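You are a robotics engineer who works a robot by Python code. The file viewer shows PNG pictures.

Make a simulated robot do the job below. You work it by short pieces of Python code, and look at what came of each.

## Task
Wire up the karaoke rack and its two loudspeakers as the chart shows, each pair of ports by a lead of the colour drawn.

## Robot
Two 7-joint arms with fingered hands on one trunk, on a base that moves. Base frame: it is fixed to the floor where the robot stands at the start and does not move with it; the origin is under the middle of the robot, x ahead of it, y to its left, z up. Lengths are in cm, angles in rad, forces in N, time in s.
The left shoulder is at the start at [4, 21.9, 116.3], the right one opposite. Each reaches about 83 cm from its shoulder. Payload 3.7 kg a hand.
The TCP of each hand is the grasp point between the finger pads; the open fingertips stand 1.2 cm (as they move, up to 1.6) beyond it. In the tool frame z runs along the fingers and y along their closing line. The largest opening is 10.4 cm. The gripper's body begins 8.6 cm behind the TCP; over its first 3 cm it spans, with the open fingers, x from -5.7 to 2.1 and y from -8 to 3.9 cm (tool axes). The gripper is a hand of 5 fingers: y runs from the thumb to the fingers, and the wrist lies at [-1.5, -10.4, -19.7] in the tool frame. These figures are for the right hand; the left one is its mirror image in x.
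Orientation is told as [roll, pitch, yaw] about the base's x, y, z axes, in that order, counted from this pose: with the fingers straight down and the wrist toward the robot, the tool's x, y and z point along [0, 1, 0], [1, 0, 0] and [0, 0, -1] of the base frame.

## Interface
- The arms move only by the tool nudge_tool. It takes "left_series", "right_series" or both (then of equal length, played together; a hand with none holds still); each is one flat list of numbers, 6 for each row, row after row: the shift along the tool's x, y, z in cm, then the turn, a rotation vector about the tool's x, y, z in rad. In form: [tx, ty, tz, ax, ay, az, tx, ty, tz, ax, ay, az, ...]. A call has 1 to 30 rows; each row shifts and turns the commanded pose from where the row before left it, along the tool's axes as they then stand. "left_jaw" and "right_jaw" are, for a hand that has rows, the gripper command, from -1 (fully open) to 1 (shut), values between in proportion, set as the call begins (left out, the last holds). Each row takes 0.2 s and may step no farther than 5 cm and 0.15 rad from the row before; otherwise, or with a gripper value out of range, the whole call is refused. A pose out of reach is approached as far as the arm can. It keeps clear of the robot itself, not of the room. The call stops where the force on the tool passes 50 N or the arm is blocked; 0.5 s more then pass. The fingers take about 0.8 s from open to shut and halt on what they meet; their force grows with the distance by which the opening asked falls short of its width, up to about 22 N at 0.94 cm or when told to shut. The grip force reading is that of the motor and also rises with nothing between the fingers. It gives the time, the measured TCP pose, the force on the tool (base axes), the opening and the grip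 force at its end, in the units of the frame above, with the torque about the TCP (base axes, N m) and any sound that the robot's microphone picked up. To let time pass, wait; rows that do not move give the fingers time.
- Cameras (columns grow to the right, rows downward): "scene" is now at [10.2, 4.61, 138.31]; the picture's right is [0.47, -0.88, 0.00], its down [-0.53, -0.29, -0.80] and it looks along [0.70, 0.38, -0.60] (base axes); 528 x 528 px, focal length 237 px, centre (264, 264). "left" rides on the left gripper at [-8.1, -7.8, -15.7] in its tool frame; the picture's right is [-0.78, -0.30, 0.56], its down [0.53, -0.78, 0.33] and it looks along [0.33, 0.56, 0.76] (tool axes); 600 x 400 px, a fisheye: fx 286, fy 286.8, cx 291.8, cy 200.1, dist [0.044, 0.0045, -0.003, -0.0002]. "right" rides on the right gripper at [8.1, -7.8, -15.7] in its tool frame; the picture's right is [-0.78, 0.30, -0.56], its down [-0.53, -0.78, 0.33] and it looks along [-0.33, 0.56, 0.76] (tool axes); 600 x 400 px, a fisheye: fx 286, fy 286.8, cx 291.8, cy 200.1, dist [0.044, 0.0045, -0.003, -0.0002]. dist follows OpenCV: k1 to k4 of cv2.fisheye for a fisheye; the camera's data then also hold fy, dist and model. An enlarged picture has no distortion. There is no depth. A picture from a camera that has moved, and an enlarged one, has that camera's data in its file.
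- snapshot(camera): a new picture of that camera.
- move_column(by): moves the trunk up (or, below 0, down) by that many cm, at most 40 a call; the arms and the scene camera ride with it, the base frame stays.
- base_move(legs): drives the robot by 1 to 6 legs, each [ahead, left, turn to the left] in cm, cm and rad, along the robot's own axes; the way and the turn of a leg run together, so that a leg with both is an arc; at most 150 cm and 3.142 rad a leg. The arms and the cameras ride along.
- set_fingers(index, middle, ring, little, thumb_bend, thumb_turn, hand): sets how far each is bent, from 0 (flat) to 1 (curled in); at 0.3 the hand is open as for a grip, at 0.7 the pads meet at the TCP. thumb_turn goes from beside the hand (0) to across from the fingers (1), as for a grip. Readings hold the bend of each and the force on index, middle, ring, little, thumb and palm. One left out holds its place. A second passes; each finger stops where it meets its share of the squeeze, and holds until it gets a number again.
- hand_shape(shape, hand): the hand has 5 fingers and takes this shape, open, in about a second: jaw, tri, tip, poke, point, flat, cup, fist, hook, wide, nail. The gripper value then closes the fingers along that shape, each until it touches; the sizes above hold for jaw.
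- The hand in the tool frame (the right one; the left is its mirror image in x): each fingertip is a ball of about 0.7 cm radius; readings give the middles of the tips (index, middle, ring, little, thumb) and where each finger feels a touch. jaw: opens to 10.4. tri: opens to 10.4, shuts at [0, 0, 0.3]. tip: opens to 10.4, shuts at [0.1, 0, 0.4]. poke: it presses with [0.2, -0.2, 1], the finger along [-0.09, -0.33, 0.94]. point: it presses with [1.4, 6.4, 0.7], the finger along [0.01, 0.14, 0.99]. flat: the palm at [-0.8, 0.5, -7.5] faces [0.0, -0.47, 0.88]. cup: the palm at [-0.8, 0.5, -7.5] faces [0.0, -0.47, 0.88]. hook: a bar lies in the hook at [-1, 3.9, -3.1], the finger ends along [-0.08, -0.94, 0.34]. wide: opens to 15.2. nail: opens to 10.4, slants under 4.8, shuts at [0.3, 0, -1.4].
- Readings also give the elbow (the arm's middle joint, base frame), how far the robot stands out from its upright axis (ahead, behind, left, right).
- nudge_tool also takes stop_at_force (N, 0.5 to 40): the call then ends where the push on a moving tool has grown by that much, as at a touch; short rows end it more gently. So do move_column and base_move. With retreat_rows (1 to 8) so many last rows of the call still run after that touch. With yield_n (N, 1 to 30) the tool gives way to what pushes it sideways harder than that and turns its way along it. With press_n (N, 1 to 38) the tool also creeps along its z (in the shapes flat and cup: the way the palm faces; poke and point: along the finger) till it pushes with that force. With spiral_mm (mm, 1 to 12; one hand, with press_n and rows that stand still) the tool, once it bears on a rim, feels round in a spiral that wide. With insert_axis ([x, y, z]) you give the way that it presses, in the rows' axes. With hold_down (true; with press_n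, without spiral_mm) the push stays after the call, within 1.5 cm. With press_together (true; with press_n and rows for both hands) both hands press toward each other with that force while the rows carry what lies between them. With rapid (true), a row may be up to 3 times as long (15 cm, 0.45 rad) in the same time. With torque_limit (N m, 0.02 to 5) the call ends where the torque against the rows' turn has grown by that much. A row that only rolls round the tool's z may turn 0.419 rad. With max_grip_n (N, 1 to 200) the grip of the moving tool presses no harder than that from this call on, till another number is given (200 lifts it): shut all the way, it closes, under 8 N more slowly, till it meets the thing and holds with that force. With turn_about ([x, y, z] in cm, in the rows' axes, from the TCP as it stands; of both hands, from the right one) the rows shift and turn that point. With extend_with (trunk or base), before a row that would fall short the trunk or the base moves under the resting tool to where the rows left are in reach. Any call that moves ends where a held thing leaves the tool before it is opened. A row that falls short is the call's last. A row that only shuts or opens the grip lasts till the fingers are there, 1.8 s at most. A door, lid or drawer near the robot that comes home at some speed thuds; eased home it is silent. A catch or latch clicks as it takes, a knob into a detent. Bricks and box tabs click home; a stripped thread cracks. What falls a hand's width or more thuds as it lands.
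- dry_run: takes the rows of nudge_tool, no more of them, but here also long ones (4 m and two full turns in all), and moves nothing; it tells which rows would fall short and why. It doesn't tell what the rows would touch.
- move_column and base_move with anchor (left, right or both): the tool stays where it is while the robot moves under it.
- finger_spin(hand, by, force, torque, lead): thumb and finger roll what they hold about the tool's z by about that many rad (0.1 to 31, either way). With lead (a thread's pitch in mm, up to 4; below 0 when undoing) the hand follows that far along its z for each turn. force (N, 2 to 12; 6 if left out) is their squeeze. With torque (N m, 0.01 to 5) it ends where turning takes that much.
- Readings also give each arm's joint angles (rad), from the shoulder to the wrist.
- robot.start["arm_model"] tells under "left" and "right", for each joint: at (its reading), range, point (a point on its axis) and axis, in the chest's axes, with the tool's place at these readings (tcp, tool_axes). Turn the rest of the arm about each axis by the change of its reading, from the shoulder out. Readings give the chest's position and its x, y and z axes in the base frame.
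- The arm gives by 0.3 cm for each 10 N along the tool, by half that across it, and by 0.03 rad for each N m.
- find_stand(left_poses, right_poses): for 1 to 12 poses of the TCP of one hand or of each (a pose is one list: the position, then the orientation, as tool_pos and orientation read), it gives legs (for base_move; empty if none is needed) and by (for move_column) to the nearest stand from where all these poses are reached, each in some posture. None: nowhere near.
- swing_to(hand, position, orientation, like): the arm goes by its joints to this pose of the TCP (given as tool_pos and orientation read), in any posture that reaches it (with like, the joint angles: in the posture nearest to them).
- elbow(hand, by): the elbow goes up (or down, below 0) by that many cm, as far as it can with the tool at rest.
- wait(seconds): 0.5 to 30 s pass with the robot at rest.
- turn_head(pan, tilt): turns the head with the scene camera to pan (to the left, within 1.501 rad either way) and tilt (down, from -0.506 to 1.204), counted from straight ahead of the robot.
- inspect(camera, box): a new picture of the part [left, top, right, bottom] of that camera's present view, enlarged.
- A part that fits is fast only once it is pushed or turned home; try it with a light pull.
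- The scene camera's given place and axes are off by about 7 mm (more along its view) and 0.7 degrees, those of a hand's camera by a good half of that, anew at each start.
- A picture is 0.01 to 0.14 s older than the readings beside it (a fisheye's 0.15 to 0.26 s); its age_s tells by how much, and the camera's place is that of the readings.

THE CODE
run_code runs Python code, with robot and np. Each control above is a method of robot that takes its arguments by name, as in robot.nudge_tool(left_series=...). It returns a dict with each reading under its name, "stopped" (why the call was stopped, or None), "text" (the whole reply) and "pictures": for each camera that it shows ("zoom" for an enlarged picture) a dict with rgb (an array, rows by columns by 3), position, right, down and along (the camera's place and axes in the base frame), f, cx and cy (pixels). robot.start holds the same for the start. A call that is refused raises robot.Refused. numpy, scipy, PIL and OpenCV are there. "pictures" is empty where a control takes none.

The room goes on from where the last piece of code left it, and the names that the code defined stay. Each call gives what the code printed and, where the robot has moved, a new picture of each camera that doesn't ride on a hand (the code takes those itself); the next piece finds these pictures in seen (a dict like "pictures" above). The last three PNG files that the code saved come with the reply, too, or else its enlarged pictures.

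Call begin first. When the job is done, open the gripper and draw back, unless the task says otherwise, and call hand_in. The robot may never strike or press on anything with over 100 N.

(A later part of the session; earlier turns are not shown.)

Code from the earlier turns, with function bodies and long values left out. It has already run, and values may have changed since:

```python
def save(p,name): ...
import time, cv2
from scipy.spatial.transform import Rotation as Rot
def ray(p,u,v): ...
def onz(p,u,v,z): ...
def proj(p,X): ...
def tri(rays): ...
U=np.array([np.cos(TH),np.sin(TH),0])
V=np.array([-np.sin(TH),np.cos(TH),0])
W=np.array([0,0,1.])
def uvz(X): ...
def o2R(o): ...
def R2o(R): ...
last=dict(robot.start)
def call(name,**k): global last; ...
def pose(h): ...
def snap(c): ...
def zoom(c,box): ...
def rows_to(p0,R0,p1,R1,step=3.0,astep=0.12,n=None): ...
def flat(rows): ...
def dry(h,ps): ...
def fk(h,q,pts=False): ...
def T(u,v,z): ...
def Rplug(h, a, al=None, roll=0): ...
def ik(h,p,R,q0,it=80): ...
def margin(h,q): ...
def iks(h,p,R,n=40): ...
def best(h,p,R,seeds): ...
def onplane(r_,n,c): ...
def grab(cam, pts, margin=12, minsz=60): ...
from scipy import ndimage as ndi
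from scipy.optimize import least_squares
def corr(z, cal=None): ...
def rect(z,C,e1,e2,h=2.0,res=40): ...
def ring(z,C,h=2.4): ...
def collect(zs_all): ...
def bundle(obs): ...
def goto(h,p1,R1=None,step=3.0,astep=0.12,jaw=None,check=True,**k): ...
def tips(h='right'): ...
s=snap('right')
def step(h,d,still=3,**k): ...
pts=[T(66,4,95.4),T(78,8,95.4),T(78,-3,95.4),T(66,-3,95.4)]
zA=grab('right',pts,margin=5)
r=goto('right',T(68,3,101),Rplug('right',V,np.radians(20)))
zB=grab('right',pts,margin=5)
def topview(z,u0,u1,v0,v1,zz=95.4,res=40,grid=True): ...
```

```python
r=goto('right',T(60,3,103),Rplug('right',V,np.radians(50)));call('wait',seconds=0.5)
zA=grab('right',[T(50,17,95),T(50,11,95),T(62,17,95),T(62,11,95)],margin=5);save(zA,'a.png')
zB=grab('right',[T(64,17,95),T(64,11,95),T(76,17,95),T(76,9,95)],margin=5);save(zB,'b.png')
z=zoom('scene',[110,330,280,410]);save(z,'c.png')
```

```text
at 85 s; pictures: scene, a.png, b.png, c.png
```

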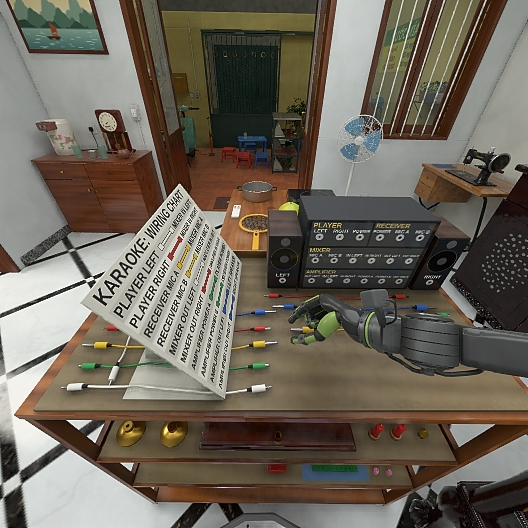

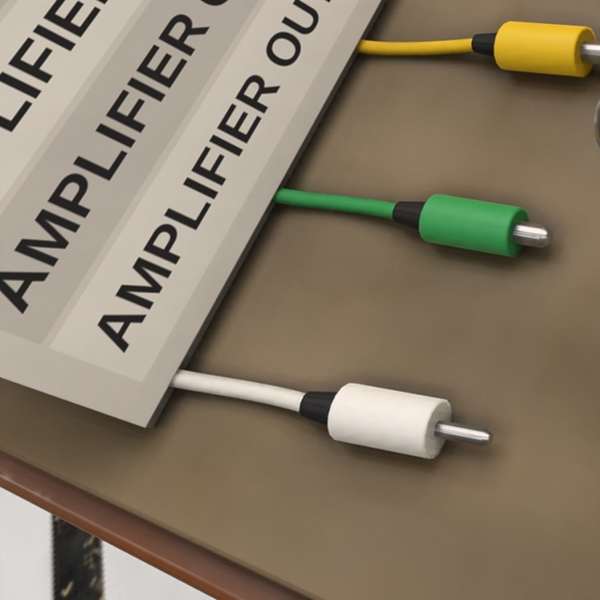

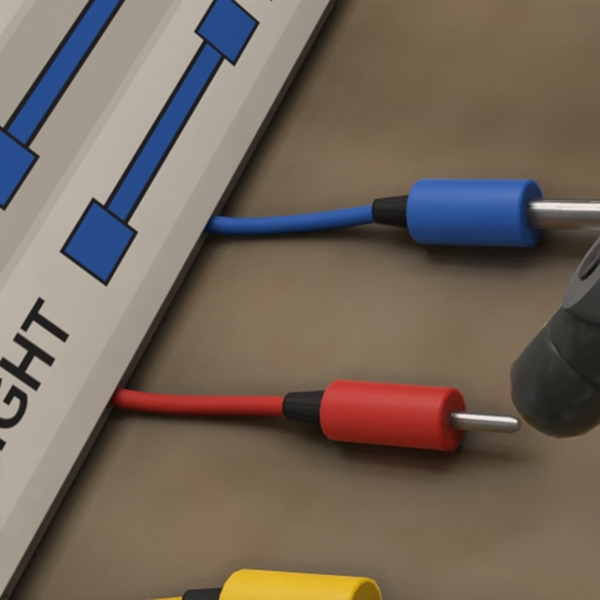

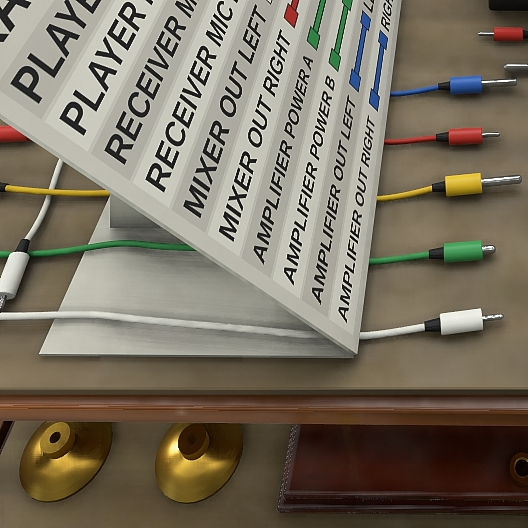

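```python
ZT=94.7
RAD={'red':0.6,'white':0.6,'green':0.6,'blue':0.66,'yellow':0.7};BL=2.6
PIN={'red':1.3,'white':1.3,'green':0.85,'blue':2.9,'yellow':2.8}
def cmask(rgb,col):
    hsv=cv2.cvtColor(cv2.GaussianBlur(rgb,(0,0),0.8),cv2.COLOR_RGB2HSV).astype(int);H,S,Vv=hsv[...,0],hsv[...,1],hsv[...,2]
    if col=='red': return ((H<7)|(H>172))&(S>135)&(Vv>50)
    if col=='blue': return (H>100)&(H<120)&(S>110)&(Vv>45)
    if col=='green': return (H>55)&(H<85)&(S>100)&(Vv>35)
    if col=='yellow': return (H>18)&(H<31)&(S>160)&(Vv>85)
    if col=='white': return (S<50)&(Vv>135)
def circ(C,a,r,n=40):
    e1=np.cross(a,[0.3,0.2,1]);e1/=np.linalg.norm(e1);e2=np.cross(a,e1);t=np.linspace(0,2*np.pi,n,endpoint=False)
    return C+r*(np.cos(t)[:,None]*e1+np.sin(t)[:,None]*e2)
def hull(zc,C,a,r,L=BL):
    q=proj(zc,np.vstack([circ(C+a*L/2,a,r),circ(C-a*L/2,a,r)]))
    i=cv2.convexHull(q.astype(np.float32),returnPoints=False).ravel();return q[i]
def sdist(P,Hl):
    A=Hl;B=np.roll(Hl,-1,0);E=B-A;ln=np.linalg.norm(E,axis=1);ok=ln>1e-6;A=A[ok];E=E[ok]/ln[ok,None]
    N=np.stack([E[:,1],-E[:,0]],1);N*=np.sign(((A-Hl.mean(0))*N).sum(1))[:,None]
    return (P@N.T-(A*N).sum(1)).max(1)
def bodypts(zc,col,C,maxd=2.5):
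    sc=zc['f']/((C-zc['position'])@zc['along']);m=cmask(zc['rgb'],col).astype(np.uint8)
    k=int(0.62*sc)|1;mo=cv2.morphologyEx(m,cv2.MORPH_OPEN,cv2.getStructuringElement(cv2.MORPH_ELLIPSE,(k,k)))
    lab,n=ndi.label(mo);q=proj(zc,C);b=None
    for i in range(1,n+1):
        c=np.array(ndi.center_of_mass(lab==i))[::-1];d=np.linalg.norm(c-q)/sc
        if d<maxd and (b is None or d<b[0]): b=(d,i,c)
    if b is None: return None,sc,None
    k=int(0.25*sc)|1;mm=cv2.dilate((lab==b[1]).astype(np.uint8),cv2.getStructuringElement(cv2.MORPH_ELLIPSE,(k,k)))&m
    cs=max(cv2.findContours(mm,cv2.RETR_EXTERNAL,cv2.CHAIN_APPROX_NONE)[0],key=len)[:,0].astype(float)
    return cs,sc,b[2]
def draw(zc,C,a,col,im=None):
    im=zc['rgb'].copy() if im is None else im
    for Hl in [hull(zc,C,a,RAD[col]),hull(zc,C+a*(BL+PIN[col])/2,a,0.16 if col in('red','white') else 0.28,PIN[col])]:
        cv2.polylines(im,[np.round(Hl*16).astype(np.int32)],True,(255,0,255),1,cv2.LINE_AA,4)
    return im
def adir(yaw,pit=0): return np.cos(pit)*(np.cos(yaw)*U+np.sin(yaw)*V)+np.sin(pit)*W
def yawof(a): return np.arctan2(a@V,a@U)
def fit_table(zs,col,C0,a0,free=False):
    zcs=[corr(z) for z in zs];D=[bodypts(zc,col,C0) for zc in zcs]
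    if D[0][0] is None: raise RuntimeError('plug not found')
    z0=ZT+RAD[col];C0=onz(zcs[0],*D[0][2],z0 if not free else C0[2])
    def res(x):
        C=T(*x[:3]);a=adir(x[3],x[4]);o=[]
        for zc,(P,sc,_) in zip(zcs,D):
            if P is None: continue
            P=P[::max(1,len(P)//120)];o+=list((sdist(P,hull(zc,C,a,x[5]))+0.5)/sc/0.03)
        w=0.03 if not free else 1.0
        return np.array(o+[(x[2]-z0)/w*3,x[4]/w*3,(x[5]-RAD[col])/(0.003 if not free else 0.1)])
    b=min([least_squares(res,np.r_[uvz(C0),yawof(a0)+dy,0,RAD[col]],loss='soft_l1',diff_step=None,x_scale=[1,1,1,.5,.5,.3]) for dy in (-0.4,0,0.4)],key=lambda s:s.cost)
    x=b.x;C=T(*x[:3]);a=adir(x[3],x[4])
    print(col,'C',x[:3],'yaw',round(x[3],3),'pit',round(x[4],3),'r',round(x[5],3),'medres',round(np.median(np.abs(b.fun))*0.03,3))
    return C,a,np.hstack([draw(zc,C,a,col) for zc in zcs])
pts=[T(66,4,95.4),T(78,8,95.4),T(78,-3,95.4),T(66,-3,95.4)]
r=goto('right',T(62,-8,101),Rplug('right',V));call('wait',seconds=0.5);zA=grab('right',pts,margin=5)
r=goto('right',T(70,-6,102),Rplug('right',V-0.3*U,np.radians(10)));call('wait',seconds=0.5);zB=grab('right',pts,margin=5)
ims=[]
for col,C0 in [('red',T(77,6.3,95.3)),('blue',T(73,2.5,95.3)),('green',T(70.4,-1.6,95.3)),('yellow',T(65.8,-1.5,95.3))]:
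    C,a,im=fit_table([zA,zB],col,C0,V,free=True);ims.append(im)
save(np.maximum.reduce(ims),'a.png')
```

```text
red C [77.58  6.6  94.64] yaw 1.811 pit 0.285 r 0.617 medres 0.021
blue C [73.43  2.73 94.79] yaw 1.733 pit 0.25 r 0.697 medres 0.02
green C [70.88 -1.44 94.68] yaw 1.642 pit 0.142 r 0.591 medres 0.015
yellow C [66.02 -1.4  94.7 ] yaw 1.621 pit 0.148 r 0.716 medres 0.019
at 89 s; pictures: scene, a.png
```

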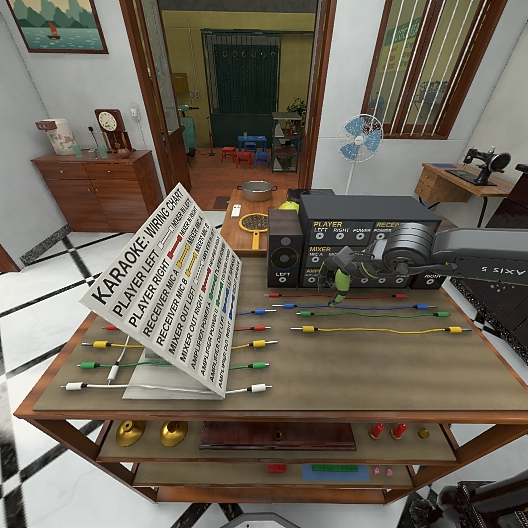

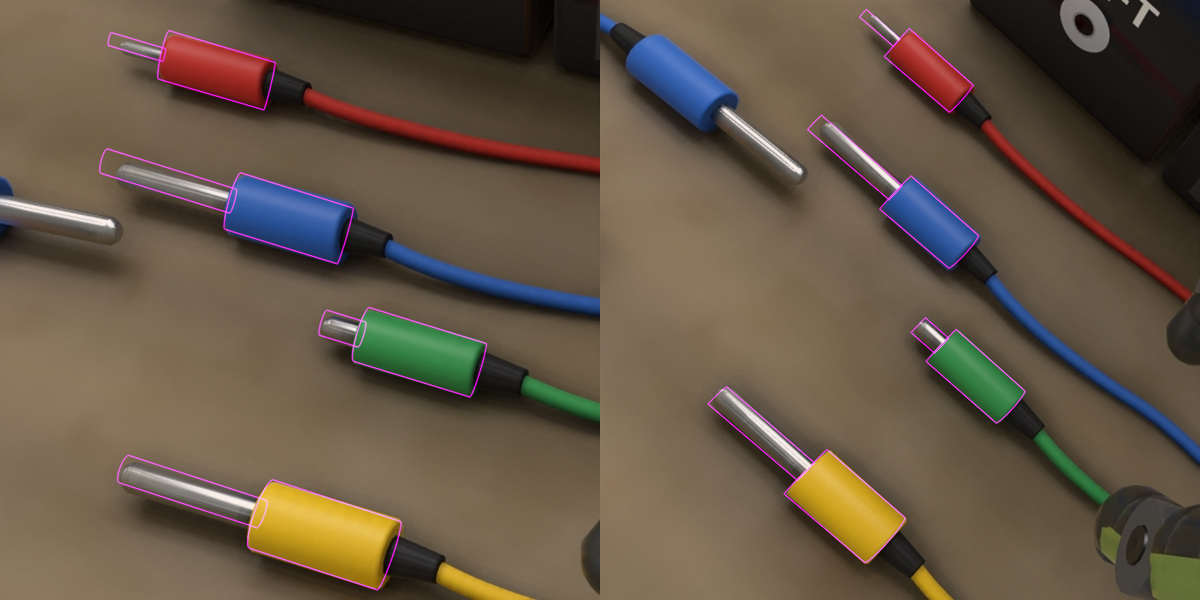

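```python
RAD.update({'blue':0.675,'green':0.58})
def hull(zc,C,a,r,L=BL,ch=0.08):
    q=proj(zc,np.vstack([circ(C+a*L/2,a,r-ch),circ(C+a*(L/2-ch),a,r),circ(C-a*(L/2-ch),a,r),circ(C-a*L/2,a,r-ch)]))
    i=cv2.convexHull(q.astype(np.float32),returnPoints=False).ravel();return q[i]
for col,C0 in [('red',T(77,6.3,95.3)),('green',T(70.4,-1.6,95.3)),('yellow',T(65.8,-1.5,95.3)),('blue',T(73,2.5,95.3))]:
    for z in [zA,zB]: C,a,im=fit_table([z],col,C0,V)
C,a,im=fit_table([zA,zB],col,C0,V)
G=np.array([0.03,0,0.33])
def tcp_for(P,R): return P-R@G
R=Rplug('right',a);P=C-0.15*a;P[2]=95.55
r=goto('right',tcp_for(P,R)+3*W,R,jaw=0.45);call('wait',seconds=0.5)
print(tips(),last['right_gripper_width'])
z=grab('right',[C,pose('right')[0]],margin=35)
im=draw(corr(z),C,a,'blue')
for t in last['right_fingertips']:
    q=proj(corr(z),z['tp']+z['tR']@np.array(t));sc=z['f']/18.3;cv2.circle(im,(int(q[0]),int(q[1])),int(0.7*sc),(0,255,255),1)
save(im,'a.png')
```

```text
red C [76.91  6.21 95.3 ] yaw 1.393 pit -0.171 r 0.599 medres 0.01
red C [77.14  6.29 95.28] yaw 1.726 pit 0.223 r 0.601 medres 0.012
green C [70.43 -1.62 95.28] yaw 1.709 pit 0.191 r 0.576 medres 0.008
green C [70.63 -1.52 95.28] yaw 1.579 pit 0.034 r 0.579 medres 0.007
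yellow C [65.64 -1.61 95.4 ] yaw 1.692 pit 0.229 r 0.696 medres 0.01
yellow C [65.88 -1.51 95.4 ] yaw 1.569 pit 0.005 r 0.697 medres 0.005
blue C [72.93  2.45 95.37] yaw 1.422 pit -0.17 r 0.677 medres 0.01
blue C [73.14  2.53 95.37] yaw 1.635 pit 0.128 r 0.677 medres 0.009
blue C [73.43  2.7  94.81] yaw 1.604 pit 0.055 r 0.693 medres 0.015
[[ 75.69   2.54  98.14]
 [ 73.25  -1.24 101.74]
 [ 72.94  -3.18 101.49]
 [ 72.85  -4.35 101.37]
 [ 71.31   2.32  98.18]] 2.82
at 91 s; pictures: scene, a.png
```

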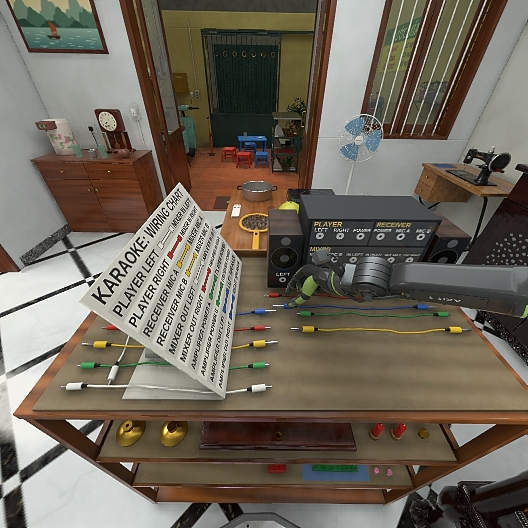

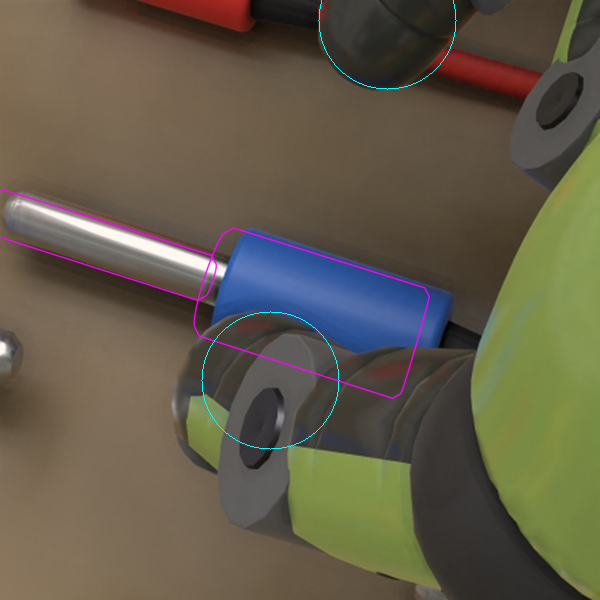

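```python
def fit_table(zs,col,C0,a0,zoff=0,quiet=False):
    zcs=[corr(z) for z in zs];D=[bodypts(zc,col,C0) for zc in zcs]
    if D[0][0] is None: raise RuntimeError('plug not found')
    z0=ZT+RAD[col]+zoff;C0=onz(zcs[0],*D[0][2],z0)
    def res(x):
        C=T(x[0],x[1],z0);a=adir(x[2]);o=[]
        for zc,(P,sc,_) in zip(zcs,D):
            if P is None: continue
            P=P[::max(1,len(P)//120)];o+=list((sdist(P,hull(zc,C,a,RAD[col]))+0.5)/sc/0.03)
        return np.array(o)
    b=min([least_squares(res,np.r_[uvz(C0)[:2],yawof(a0)+dy],loss='cauchy') for dy in (-0.5,0,0.5)],key=lambda s:s.cost)
    x=b.x;C=T(x[0],x[1],z0);a=adir(x[2])
    if not quiet: print(col,'C',uvz(C),'yaw',round(x[2],3),'medres',round(np.median(np.abs(b.fun))*0.03,3))
    return C,a,np.hstack([draw(zc,C,a,col) for zc in zcs])
def fine(h,p1,R1,tol=0.06,n=3):
    for i in range(n):
        p,R=pose(h)
        if np.linalg.norm(p-p1)<tol and Rot.from_matrix(R.T@R1).magnitude()<0.008: break
        rows=rows_to(p,R,np.array(p1,float),R1,2.0,0.1)+[[0]*6]*2
        r=call('nudge_tool',**{h+'_series':flat(rows)})
    p,R=pose(h);return uvz(p-p1)
for zz in (zA,zB,z): C,a,im=fit_table([zz],'blue',C,V)
save(im,'a.png')
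C,a,im=fit_table([zB],'blue',C,V)
R=Rplug('right',a);P=C-0.15*a;P[2]=95.55
print(fine('right',tcp_for(P,R)+1.5*W,R),tips()[[0,4]])
r=goto('right',tcp_for(P,R),R,step=0.3,stop_at_force=4);print(tips()[[0,4]],r['right_finger forces'],r['right_wrist_force'])
z=grab('right',[C],minsz=100);save(draw(corr(z),C,a,'blue'),'b.png')
```

```text
blue C [72.93  2.39 95.38] yaw 1.568 medres 0.007
blue C [73.14  2.52 95.38] yaw 1.568 medres 0.009
blue C [73.55  2.45 95.38] yaw 1.926 medres 0.076
blue C [73.14  2.51 95.38] yaw 1.568 medres 0.009
[ 0.03 -0.05  0.09] [[75.38  2.35 97.1 ]
 [71.    2.28 97.12]]
[[75.29  2.3  95.36]
 [70.91  2.24 95.4 ]] [0.1, 0.0, 0.0, 0.0, 0.0, 0.1] [-0.3, -0.6, -0.5]
at 95 s; pictures: scene, a.png, b.png
```

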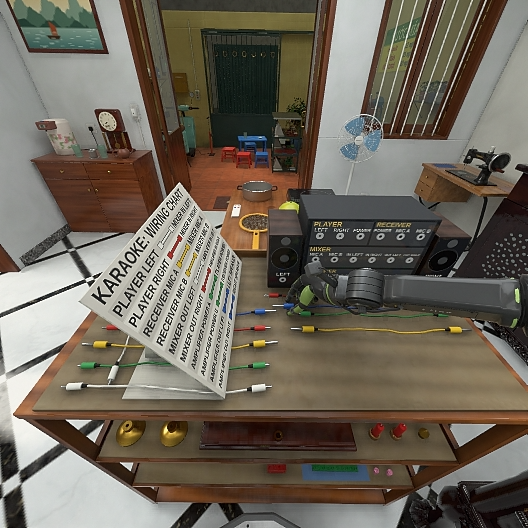

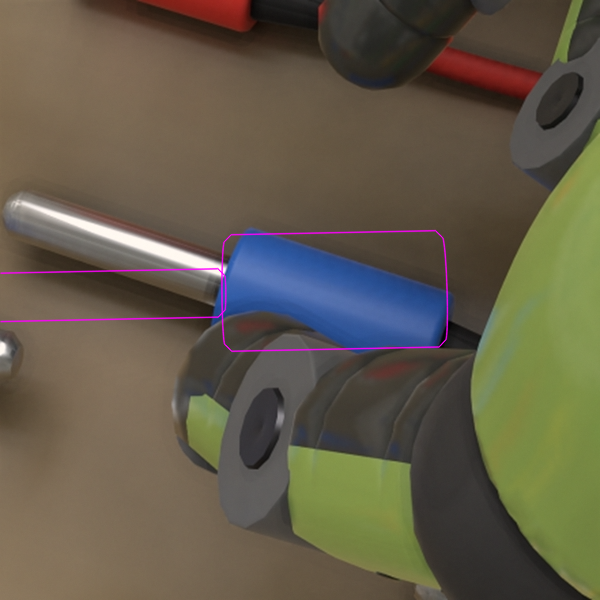

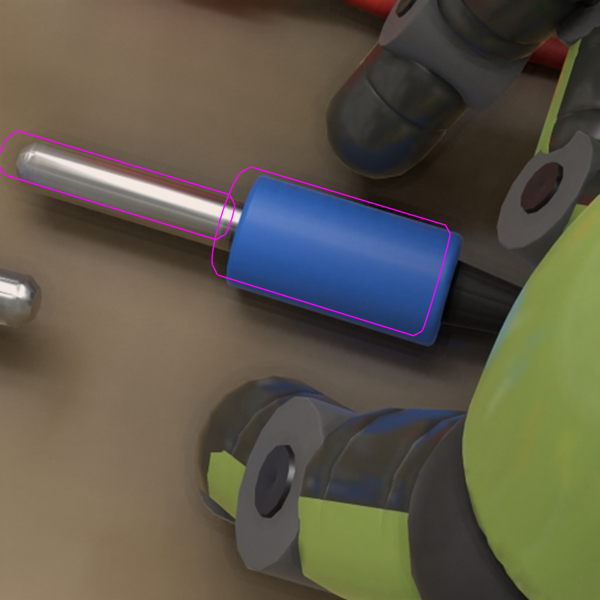

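```python
C,a,im=fit_table([z],'blue',C,V)
P=C-0.15*a;P[2]=95.45
print(fine('right',tcp_for(P,R),R))
r=call('nudge_tool',right_series=[0]*18,right_jaw=1,max_grip_n=200)
def st(r=None):
    r=last if r is None else r
    print('tcp',uvz(np.array(r['right_tool_pos'])),'F',uvz(np.array(r.get('right_mean force',r['right_wrist_force']))),'w',r['right_gripper_width'],'ff',r['right_finger forces'][0],r['right_finger forces'][4],'tips',r['right_fingertips'][0],r['right_fingertips'][4],[l for l in r['text'].split('\n') if 'sound' in l or 'heard' in l or 'click' in l])
st(r);z1=grab('right',[C],minsz=100)
r=goto('right',pose('right')[0]+3*W,step=0.6);r=call('wait',seconds=0.5);st(r);print(r['text'])
z2=grab('right',[pose('right')[0]],minsz=100)
save(np.hstack([z1['rgb'],z2['rgb']]),'a.png')
```

```text
blue C [73.08  2.33 95.38] yaw 1.573 medres 0.007
[-0.14 -0.06 -0.04]
tcp [72.89  1.85 95.76] F [ 0.04 -0.2   0.74] w 0.66 ff 18.4 19.0 tips [0.19, 0.99, 0.44] [0.09, -1.05, 0.28] []
tcp [72.9   1.84 98.71] F [-0.02  0.19  0.42] w 0.58 ff 17.8 16.7 tips [0.08, 0.91, 0.42] [-0.16, -1.1, 0.18] []
time_s: 101.2
left_tool_pos: [24.29, 41.81, 141.19]
left_orientation: [-0.004, -0.002, 0.261]
left_wrist_force: [0.3, -0.1, -0.3]
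left_mean force: [-0.19, -0.61, 0.22]
left_torque: [0.01, 0.01, -0.03]
left_gripper_width: 10.35
left_finger_force: 0.1
left_shape: jaw
left_bend: [0.3, 0.3, 0.3, 0.3, 0.3, 0.97]
left_finger forces: [0.0, 0.0, 0.0, 0.0, 0.0, 0.0]
left_fingertips: [[-0.55, 5.85, 0.33], [1.15, 5.9, 0.47], [2.8, 5.96, -0.01], [4.36, 5.72, -1.84], [0.03, -5.85, 0.24]]
left_joint angles: [0.593, 2.372, 0.677, 1.848, -0.625, 1.754, -2.452]
left_elbow: [-4.18, 53.56, 142.14]
right_tool_pos: [69.98, 20.52, 98.71]
right_orientation: [0.583, 0.002, 0.255]
right_wrist_force: [1.2, 0.3, -0.4]
right_mean force: [-0.07, 0.18, 0.42]
right_torque: [0.01, -0.01, 0.01]
right_gripper_width: 0.58
right_finger_force: 22.1
right_shape: tip
right_bend: [0.68, 1.0, 1.0, 1.0, 0.67, 1.0]
right_finger forces: [17.8, 0.0, 0.0, 0.1, 16.7, 0.0]
right_fingertips: [[0.08, 0.91, 0.42], [-0.82, -0.19, -5.81], [-2.46, -0.51, -6.42], [-3.69, -0.66, -7.12], [-0.16, -1.1, 0.18]]
right_touch: [[0.04, 0.57, 0.59], -, -, -, [-0.16, -0.61, 0.47]]
right_joint angles: [1.7, 0.754, -1.969, 1.782, -2.121, 0.518, -1.534]
right_elbow: [52.8, -19.32, 123.71]
trunk travel left (down, up): [-45.0, 2.2]
robot x, y, heading: [14.15, 13.59, 0.258]
stands out: [59.7, 30.7, 51.1, 49.8]
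chest position: [14.62, 14.04, 121.2]
chest axes: [[0.9665, 0.2565, -0.0008], [-0.2565, 0.9666, -0.0002], [0.0007, 0.0005, 1.0]]
head pan, tilt: [0.0, 0.649]
at 101 s; pictures: scene, a.png
```

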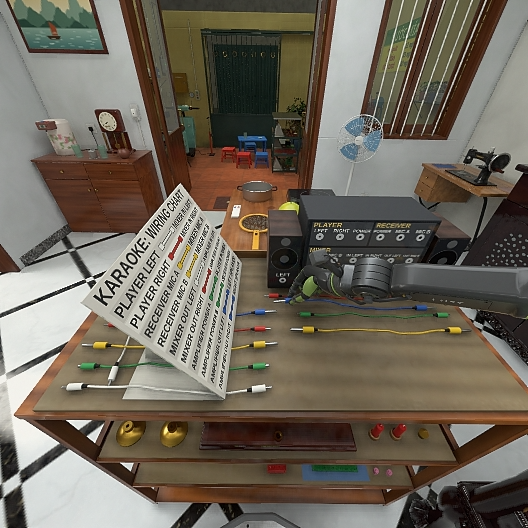

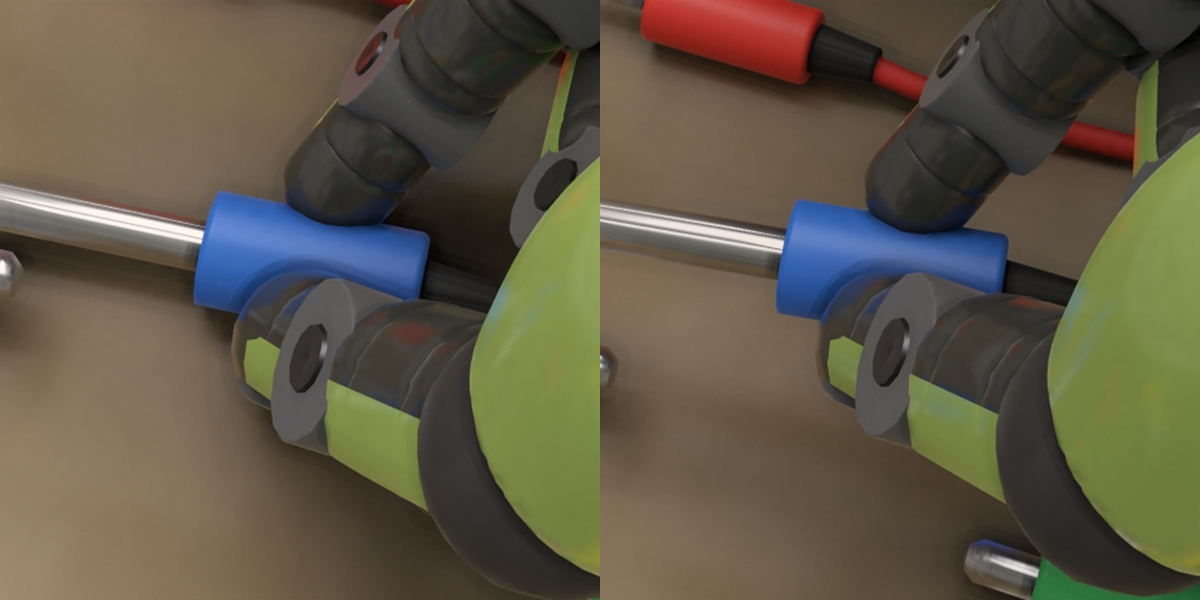

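```python
call('turn_head',pan=0.45,tilt=0.0)
s=snap('scene');al=np.array(s['along']);print(uvz(s['position']),uvz(al))
p=s['position']+al*27-1*W
x=al/np.linalg.norm(al);x[2]=0;x/=np.linalg.norm(x);zt=-W
Rl=np.stack([x,np.cross(zt,x),zt],1)
print(dry('left',[(p,Rl)])['text'])
Rl2=np.stack([-x,np.cross(zt,-x),zt],1)
print(dry('left',[(p,Rl2)])['text'])
```

```text
[ 28.57  14.   149.72] [ 0.9   0.44 -0.  ]
left hand would fall short: row 1 (row 1: joint 2, 6, 7 at its end (1 is at the shoulder); short by 2.6 cm and 0.122 rad; another posture of the arm reaches the last pose; with extend_with the robot looks for a place from which the rows are in reach)
left fingertips at the last pose, as now bent (base frame): [[47.8, 33.6, 148.6], [49.1, 34.6, 148.5], [50.5, 35.6, 148.9], [51.4, 36.8, 150.8], [40.6, 42.8, 148.7]]
left hand would fall short: row 1 (row 1: joint 2, 6 at its end (1 is at the shoulder); short by 14.6 cm and 1.344 rad; no clear posture reaches the last pose from here; it does with the base 21.2 cm ahead and -21.2 to the left; with extend_with the robot looks for a place from which the rows are in reach)
left fingertips at the last pose, as now bent (base frame): [[41.1, 43.1, 148.6], [39.8, 42.1, 148.5], [38.4, 41.1, 148.9], [37.5, 39.9, 150.8], [48.3, 33.9, 148.7]]
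at 103 s; pictures: scene
```

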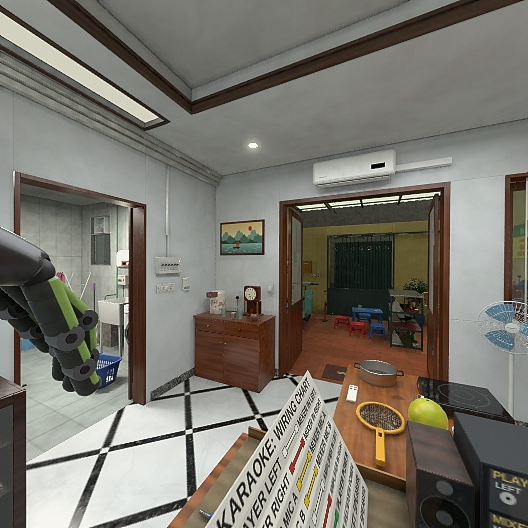

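```python
call('turn_head',pan=1.4,tilt=0.2)
s=snap('scene');print(uvz(s['position']))
p,R=pose('left');c=uvz(s['position'])
r=goto('left',T(c[0]+1.5,41,c[2]-1.5),R,check=False);print(uvz(pose('left')[0]))
ims=[]
for sh,js in [('tip',[0.45,0.8]),('nail',[0.45,0.8]),('tri',[0.8]),('jaw',[0.8])]:
    call('hand_shape',shape=sh,hand='left')
    for j in js:
        call('nudge_tool',left_series=[0]*18,left_jaw=j);r=call('wait',seconds=0.5)
        p,R=pose('left');z=grab('scene',[p+1.5*W],minsz=88);zc=corr(z);im=z['rgb'].copy()
        for y in range(-4,5):
            for zz in range(-5,3):
                q=proj(zc,p+R@np.array([0,y,zz]));cv2.circle(im,(int(q[0]),int(q[1])),1 if y and zz else 2,(255,0,0) if y and zz else (255,255,0),-1)
        sc=z['f']/np.linalg.norm(p-zc['position'])
        for i in (0,4):
            q=proj(zc,p+R@np.array(r['left_fingertips'][i]));cv2.circle(im,(int(q[0]),int(q[1])),int(0.7*sc),(0,255,255),1)
        cv2.putText(im,f"{sh} {r['left_gripper_width']}",(10,25),0,0.8,(255,255,0),2);ims.append(im)
save(np.vstack([np.hstack(ims[:3]),np.hstack(ims[3:])]),'a.png')
st(last)
```

```text
[ 21.45  19.7  147.7 ]
STOPPED nudge_tool stopped in row 2 (right hand): the held thing left the tool; the commanded pose is now the measured one
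[ 34.23  34.29 141.23]
tcp [73.06  1.79 98.74] F [-0.34  0.32  0.7 ] w 0.0 ff 0.1 0.0 tips [0.23, -0.32, 0.23] [-0.71, 0.08, 0.11] []
at 126 s; pictures: scene, a.png
```

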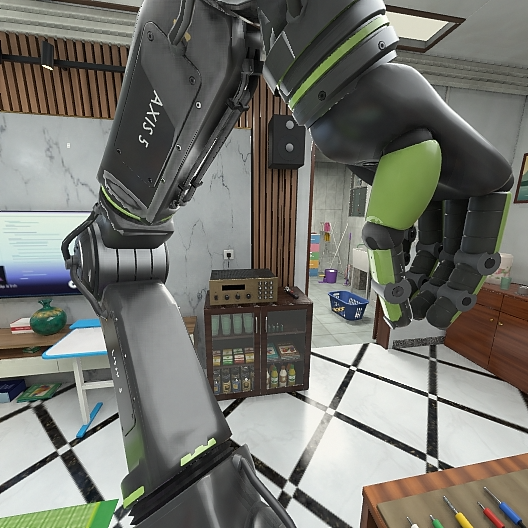

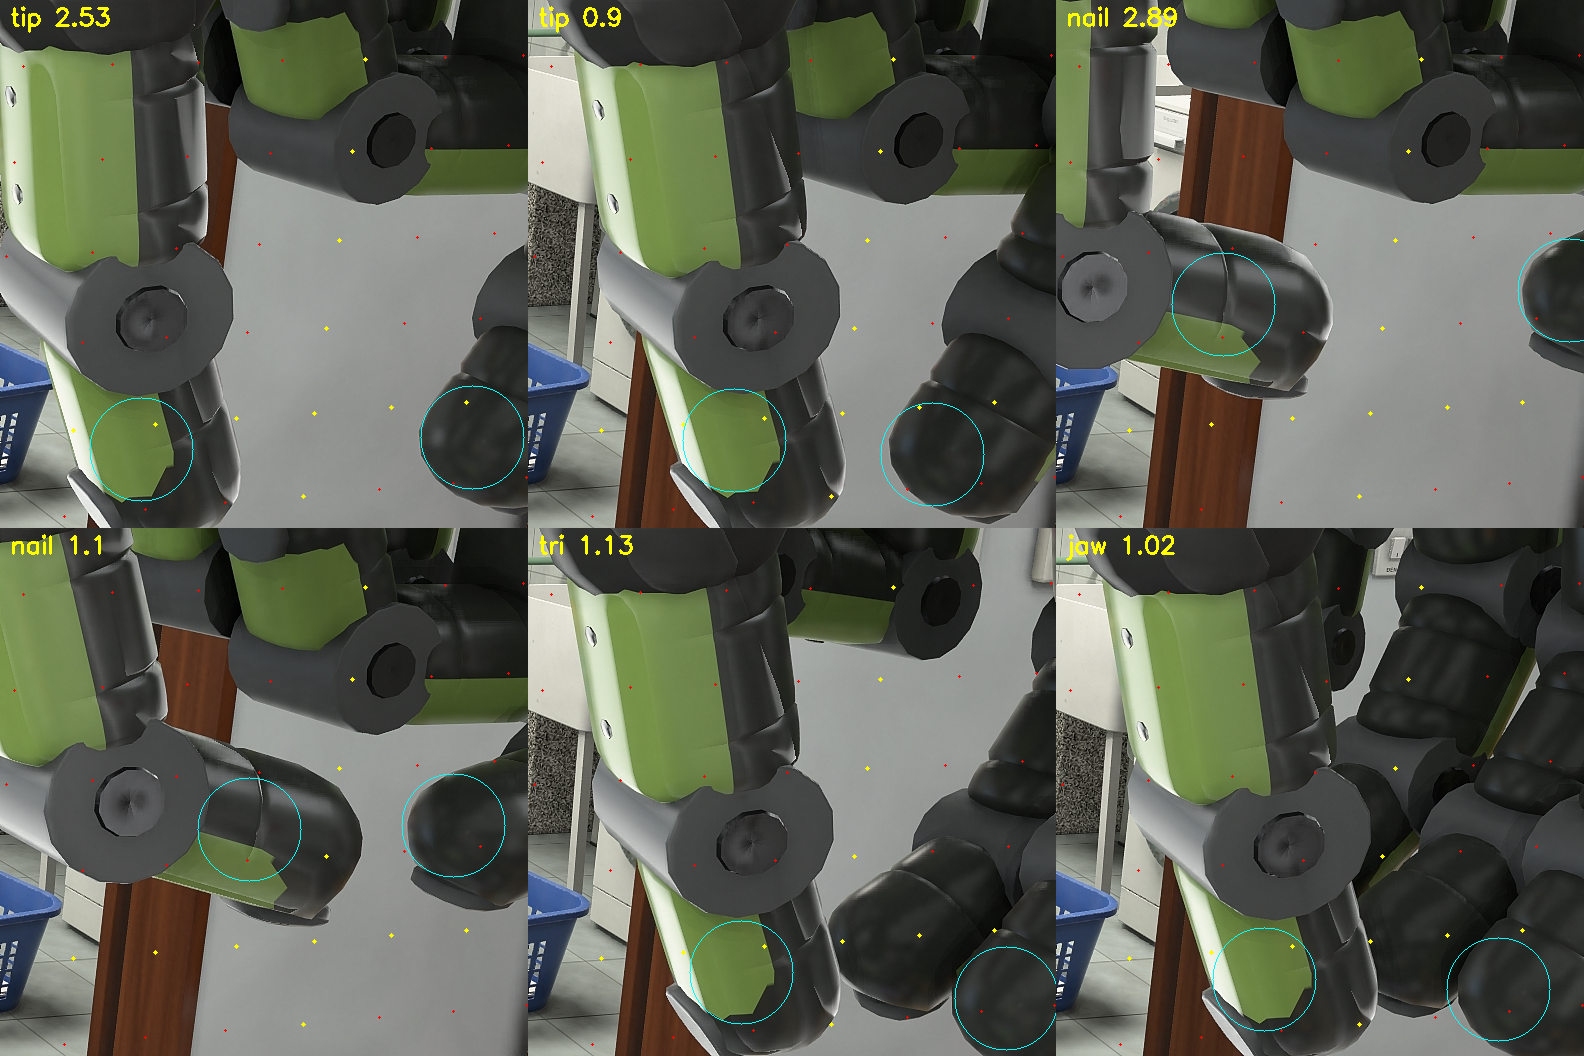

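```python
call('turn_head',pan=-0.25,tilt=0.7)
call('nudge_tool',right_series=[0]*12,right_jaw=0.45)
r=goto('right',T(66,-6,103),Rplug('right',V));call('wait',seconds=0.5)
zC=grab('right',pts,margin=5);save(zC,'a.png')
ims=[]
for z,tp_ in [(z1,[[0.19,0.99,0.44],[0.09,-1.05,0.28]]),(z2,[[0.08,0.91,0.42],[-0.16,-1.1,0.18],[0.04,0.57,0.59],[-0.16,-0.61,0.47]])]:
    zc=corr(z);im=z['rgb'].copy()
    for i,t in enumerate(tp_):
        X=z['tp']+z['tR']@np.array(t);q=proj(zc,X);sc=z['f']/((X-zc['position'])@zc['along']);cv2.circle(im,(int(q[0]),int(q[1])),int(0.7*sc) if i<2 else 4,(0,255,255),1)
    ims.append(im)
save(np.hstack(ims),'b.png')
```

```text
at 133 s; pictures: scene, a.png, b.png
```

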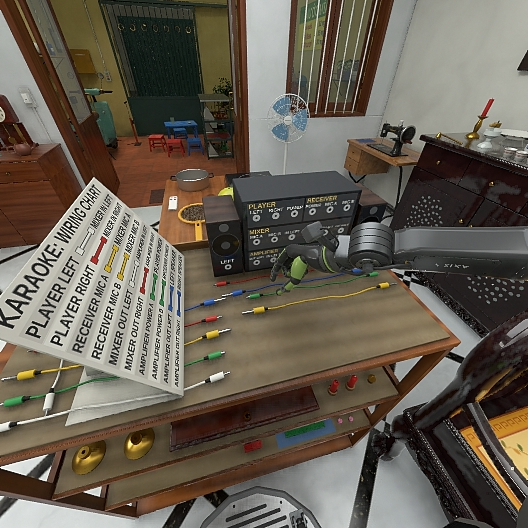

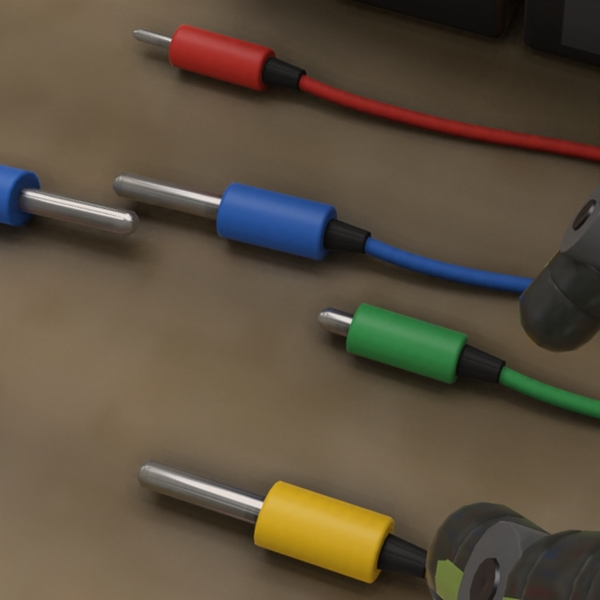

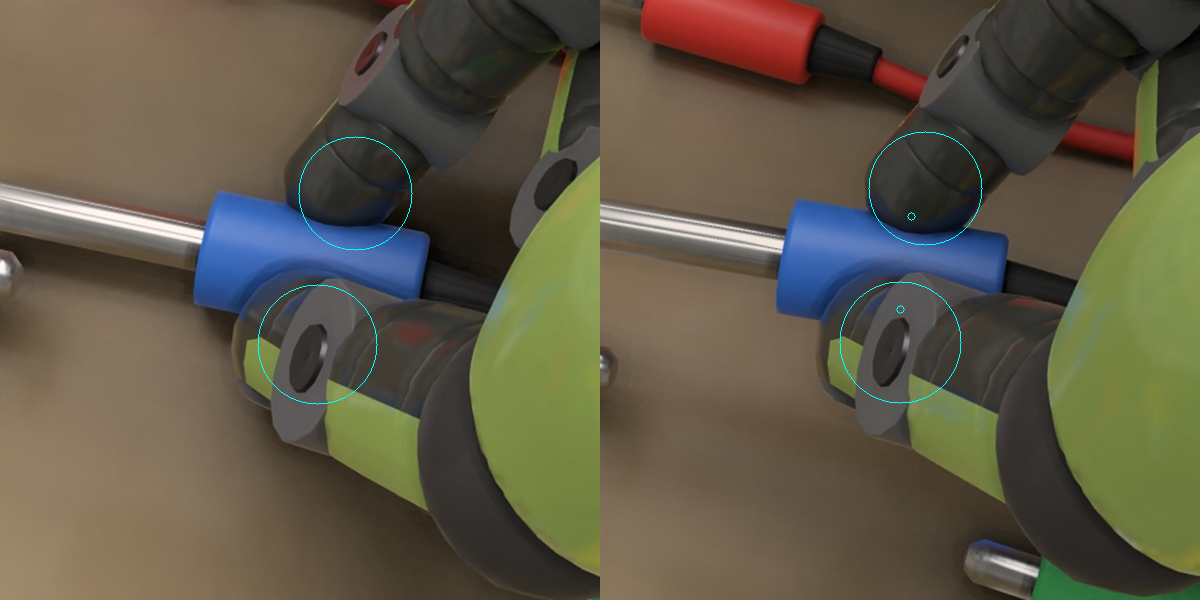

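```python
r=goto('right',T(59,-10,98),Rplug('right',V,roll=0.1),jaw=0.55)
def touchdown(F=3,maxd=3.0,h='right'):
    p,R=pose(h)
    r=goto(h,p-maxd*W,R,step=0.25,stop_at_force=2.5,check=False)
    r=call('nudge_tool',**{h+'_series':[0]*24},press_n=F,insert_axis=list(pose(h)[1].T@(-W)))
    return r
for ro in [0.1,0.18]:
    r=goto('right',T(59,-10,96.6),Rplug('right',V,roll=ro))
    r=touchdown(5);print(ro,r['right_finger forces'],r.get('right_touch'),r['right_gripper_width'],uvz(np.array(r.get('right_mean force'))));print(tips()[[0,4]],uvz(pose('right')[0]))
    p,R=pose('right');print([uvz(p+R@np.array(t)) for t in r['right_touch'] if isinstance(t,list)] if r.get('right_touch') else None)
print(r['text'][-900:])
```

```text
STOPPED nudge_tool stopped in row 5 (right hand): the force on the tool changed by as much as was asked; the commanded pose now lies on the row's line, as far along as the tool got
0.1 [5.8, 0.0, 0.0, 0.0, 0.0, 0.0] [[-0.51, 1.88, 1.12], None, None, None, None] 2.08 [ 0.88 -0.74  4.39]
[[ 61.03 -10.13  95.45]
 [ 57.16 -10.15  95.9 ]] [ 59.23 -10.31  95.88]
[array([ 60.98, -10.12,  94.49])]
STOPPED nudge_tool stopped in row 4 (right hand): the force on the tool changed by as much as was asked; the commanded pose now lies on the row's line, as far along as the tool got
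0.18 [4.6, 0.0, 0.0, 0.0, 0.1, 0.1] [[-0.53, 1.86, 1.1], None, None, None, None] 2.33 [0.82 0.04 3.22]
[[60.59 -9.53 95.19]
 [56.86 -9.57 96.02]] [58.92 -9.76 95.83]
[array([60.54, -9.61, 94.31])]
ght_wrist_force: [1.1, 1.0, 5.0]
right_mean force: [0.78, 0.25, 3.22]
right_torque: [0.02, -0.09, -0.03]
right_gripper_width: 2.33
right_finger_force: 0.0
right_shape: tip
right_bend: [0.61, 0.93, 0.95, 0.96, 0.62, 1.0]
right_finger forces: [4.6, 0.0, 0.0, 0.0, 0.1, 0.1]
right_fingertips: [[0.02, 1.75, 0.41], [-0.91, -0.38, -4.71], [-2.57, -0.7, -5.59], [-3.58, -0.81, -6.21], [0.05, -2.06, 0.25]]
right_touch: [[-0.53, 1.86, 1.1], -, -, -, -]
right_joint angles: [1.777, 1.272, -2.11, 2.159, -1.895, 0.571, -1.883]
right_elbow: [42.06, -32.2, 122.55]
right joints allow a turn about the tool's z of: [5.585, -0.175]
trunk travel left (down, up): [-45.2, 2.0]
robot x, y, heading: [14.15, 13.59, 0.258]
stands out: [46.8, 30.6, 51.2, 59.0]
chest position: [14.47, 13.87, 121.41]
chest axes: [[0.9665, 0.2565, 0.0002], [-0.2565, 0.9665, 0.0001], [-0.0001, -0.0002, 1.0]]
head pan, tilt: [-0.25, 0.7]
at 141 s; pictures: scene
```

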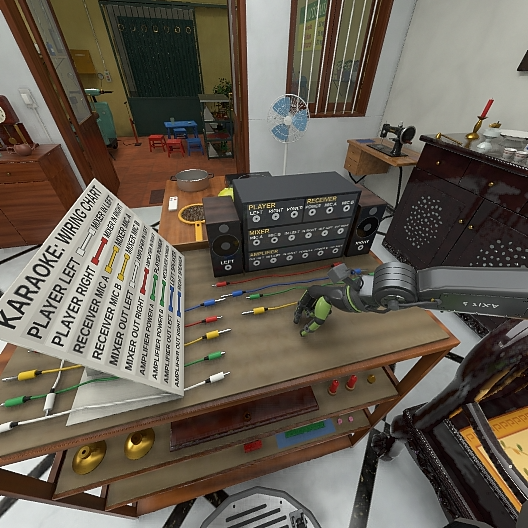

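```python
ZT=94.4
def look_table(col,C0,a0,Rv=None,off=None,show=True):
    z=grab('right',[C0],minsz=110)
    C,a,im=fit_table([z],col,C0,a0)
    if show: save(im,'a.png')
    return C,a
r=goto('right',pose('right')[0]+5*W)
r=goto('right',T(68,0,100.5),Rplug('right',V,roll=0.05),jaw=0.5);call('wait',seconds=0.5)
C,a=look_table('blue',T(73,2.7,95),V)
R=Rplug('right',a,roll=0.05);P=C-0.15*a;P[2]=ZT+0.95
r=goto('right',tcp_for(P,R)+3*W,R)
r=goto('right',tcp_for(P,R)+0.6*W,R,step=0.6);call('wait',seconds=0.5)
C,a=look_table('blue',C,a)
R=Rplug('right',a,roll=0.05);P=C-0.15*a;P[2]=ZT+0.95
print(fine('right',tcp_for(P,R)+0.4*W,R))
dn=list(pose('right')[1].T@(-W))
r=call('nudge_tool',right_series=[0]*30,press_n=4,insert_axis=dn);st(r);print(tips()[[0,4]])
z0=grab('right',[C],minsz=100)
r=call('nudge_tool',right_series=[0]*36,press_n=4,insert_axis=dn,right_jaw=1,max_grip_n=6);st(r);print(tips()[[0,4]],r.get('right_touch'))
z1=grab('right',[C],minsz=100)
r=goto('right',pose('right')[0]+1.2*W,step=0.4)
ims=[z0['rgb'],z1['rgb']]
for i in range(4):
    r=call('wait',seconds=0.5 if i==0 else 3);st(r);print(r.get('right_touch'))
    if i in(0,3): ims.append(grab('right',[pose('right')[0]],minsz=100)['rgb'])
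save(np.vstack([np.hstack(ims[:2]),np.hstack(ims[2:])]),'b.png')
```

```text
blue C [72.94  2.68 95.08] yaw 1.632 medres 0.014
blue C [72.71  2.56 95.08] yaw 1.625 medres 0.013
[-0.07  0.04 -0.01]
tcp [72.66  2.27 95.78] F [ 0.16 -0.16  2.48] w 2.34 ff 4.6 0.1 tips [0.01, 1.93, 0.39] [0.04, -2.13, 0.31] []
[[74.56  2.6  95.37]
 [70.52  2.34 95.64]]
tcp [72.69  2.3  95.63] F [ 1.11 -0.15  3.59] w 0.51 ff 9.6 6.6 tips [0.16, 1.09, 0.52] [-0.04, -1.32, 0.3] []
[[73.74  2.78 95.23]
 [71.36  2.35 95.42]] [[-0.15, 0.7, 0.73], None, None, None, [-0.13, -0.75, 0.5]]
tcp [72.74  2.14 96.57] F [-0.08  0.09 -0.1 ] w 0.64 ff 3.9 4.0 tips [0.16, 1.09, 0.52] [-0.04, -1.32, 0.3] []
[[0.06, 0.55, 0.6], None, None, None, [-0.17, -0.65, 0.49]]
tcp [72.73  2.16 96.56] F [-0.09  0.   -0.06] w 0.64 ff 4.1 4.0 tips [0.16, 1.09, 0.52] [-0.04, -1.32, 0.3] []
[[0.01, 0.62, 0.59], None, None, None, [-0.09, -0.76, 0.37]]
tcp [72.73  2.16 96.56] F [ 0.06  0.28 -0.12] w 0.78 ff 3.8 3.7 tips [0.16, 1.09, 0.52] [-0.04, -1.32, 0.3] []
[[0.03, 0.57, 0.65], None, None, None, [-0.08, -0.68, 0.49]]
tcp [72.73  2.16 96.56] F [-0.14 -0.06 -0.24] w 0.63 ff 3.9 4.0 tips [0.16, 1.09, 0.52] [-0.04, -1.32, 0.3] []
[[-0.05, 0.58, 0.61], None, None, None, [-0.1, -0.68, 0.54]]
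at 163 s; pictures: scene, a.png, b.png
```

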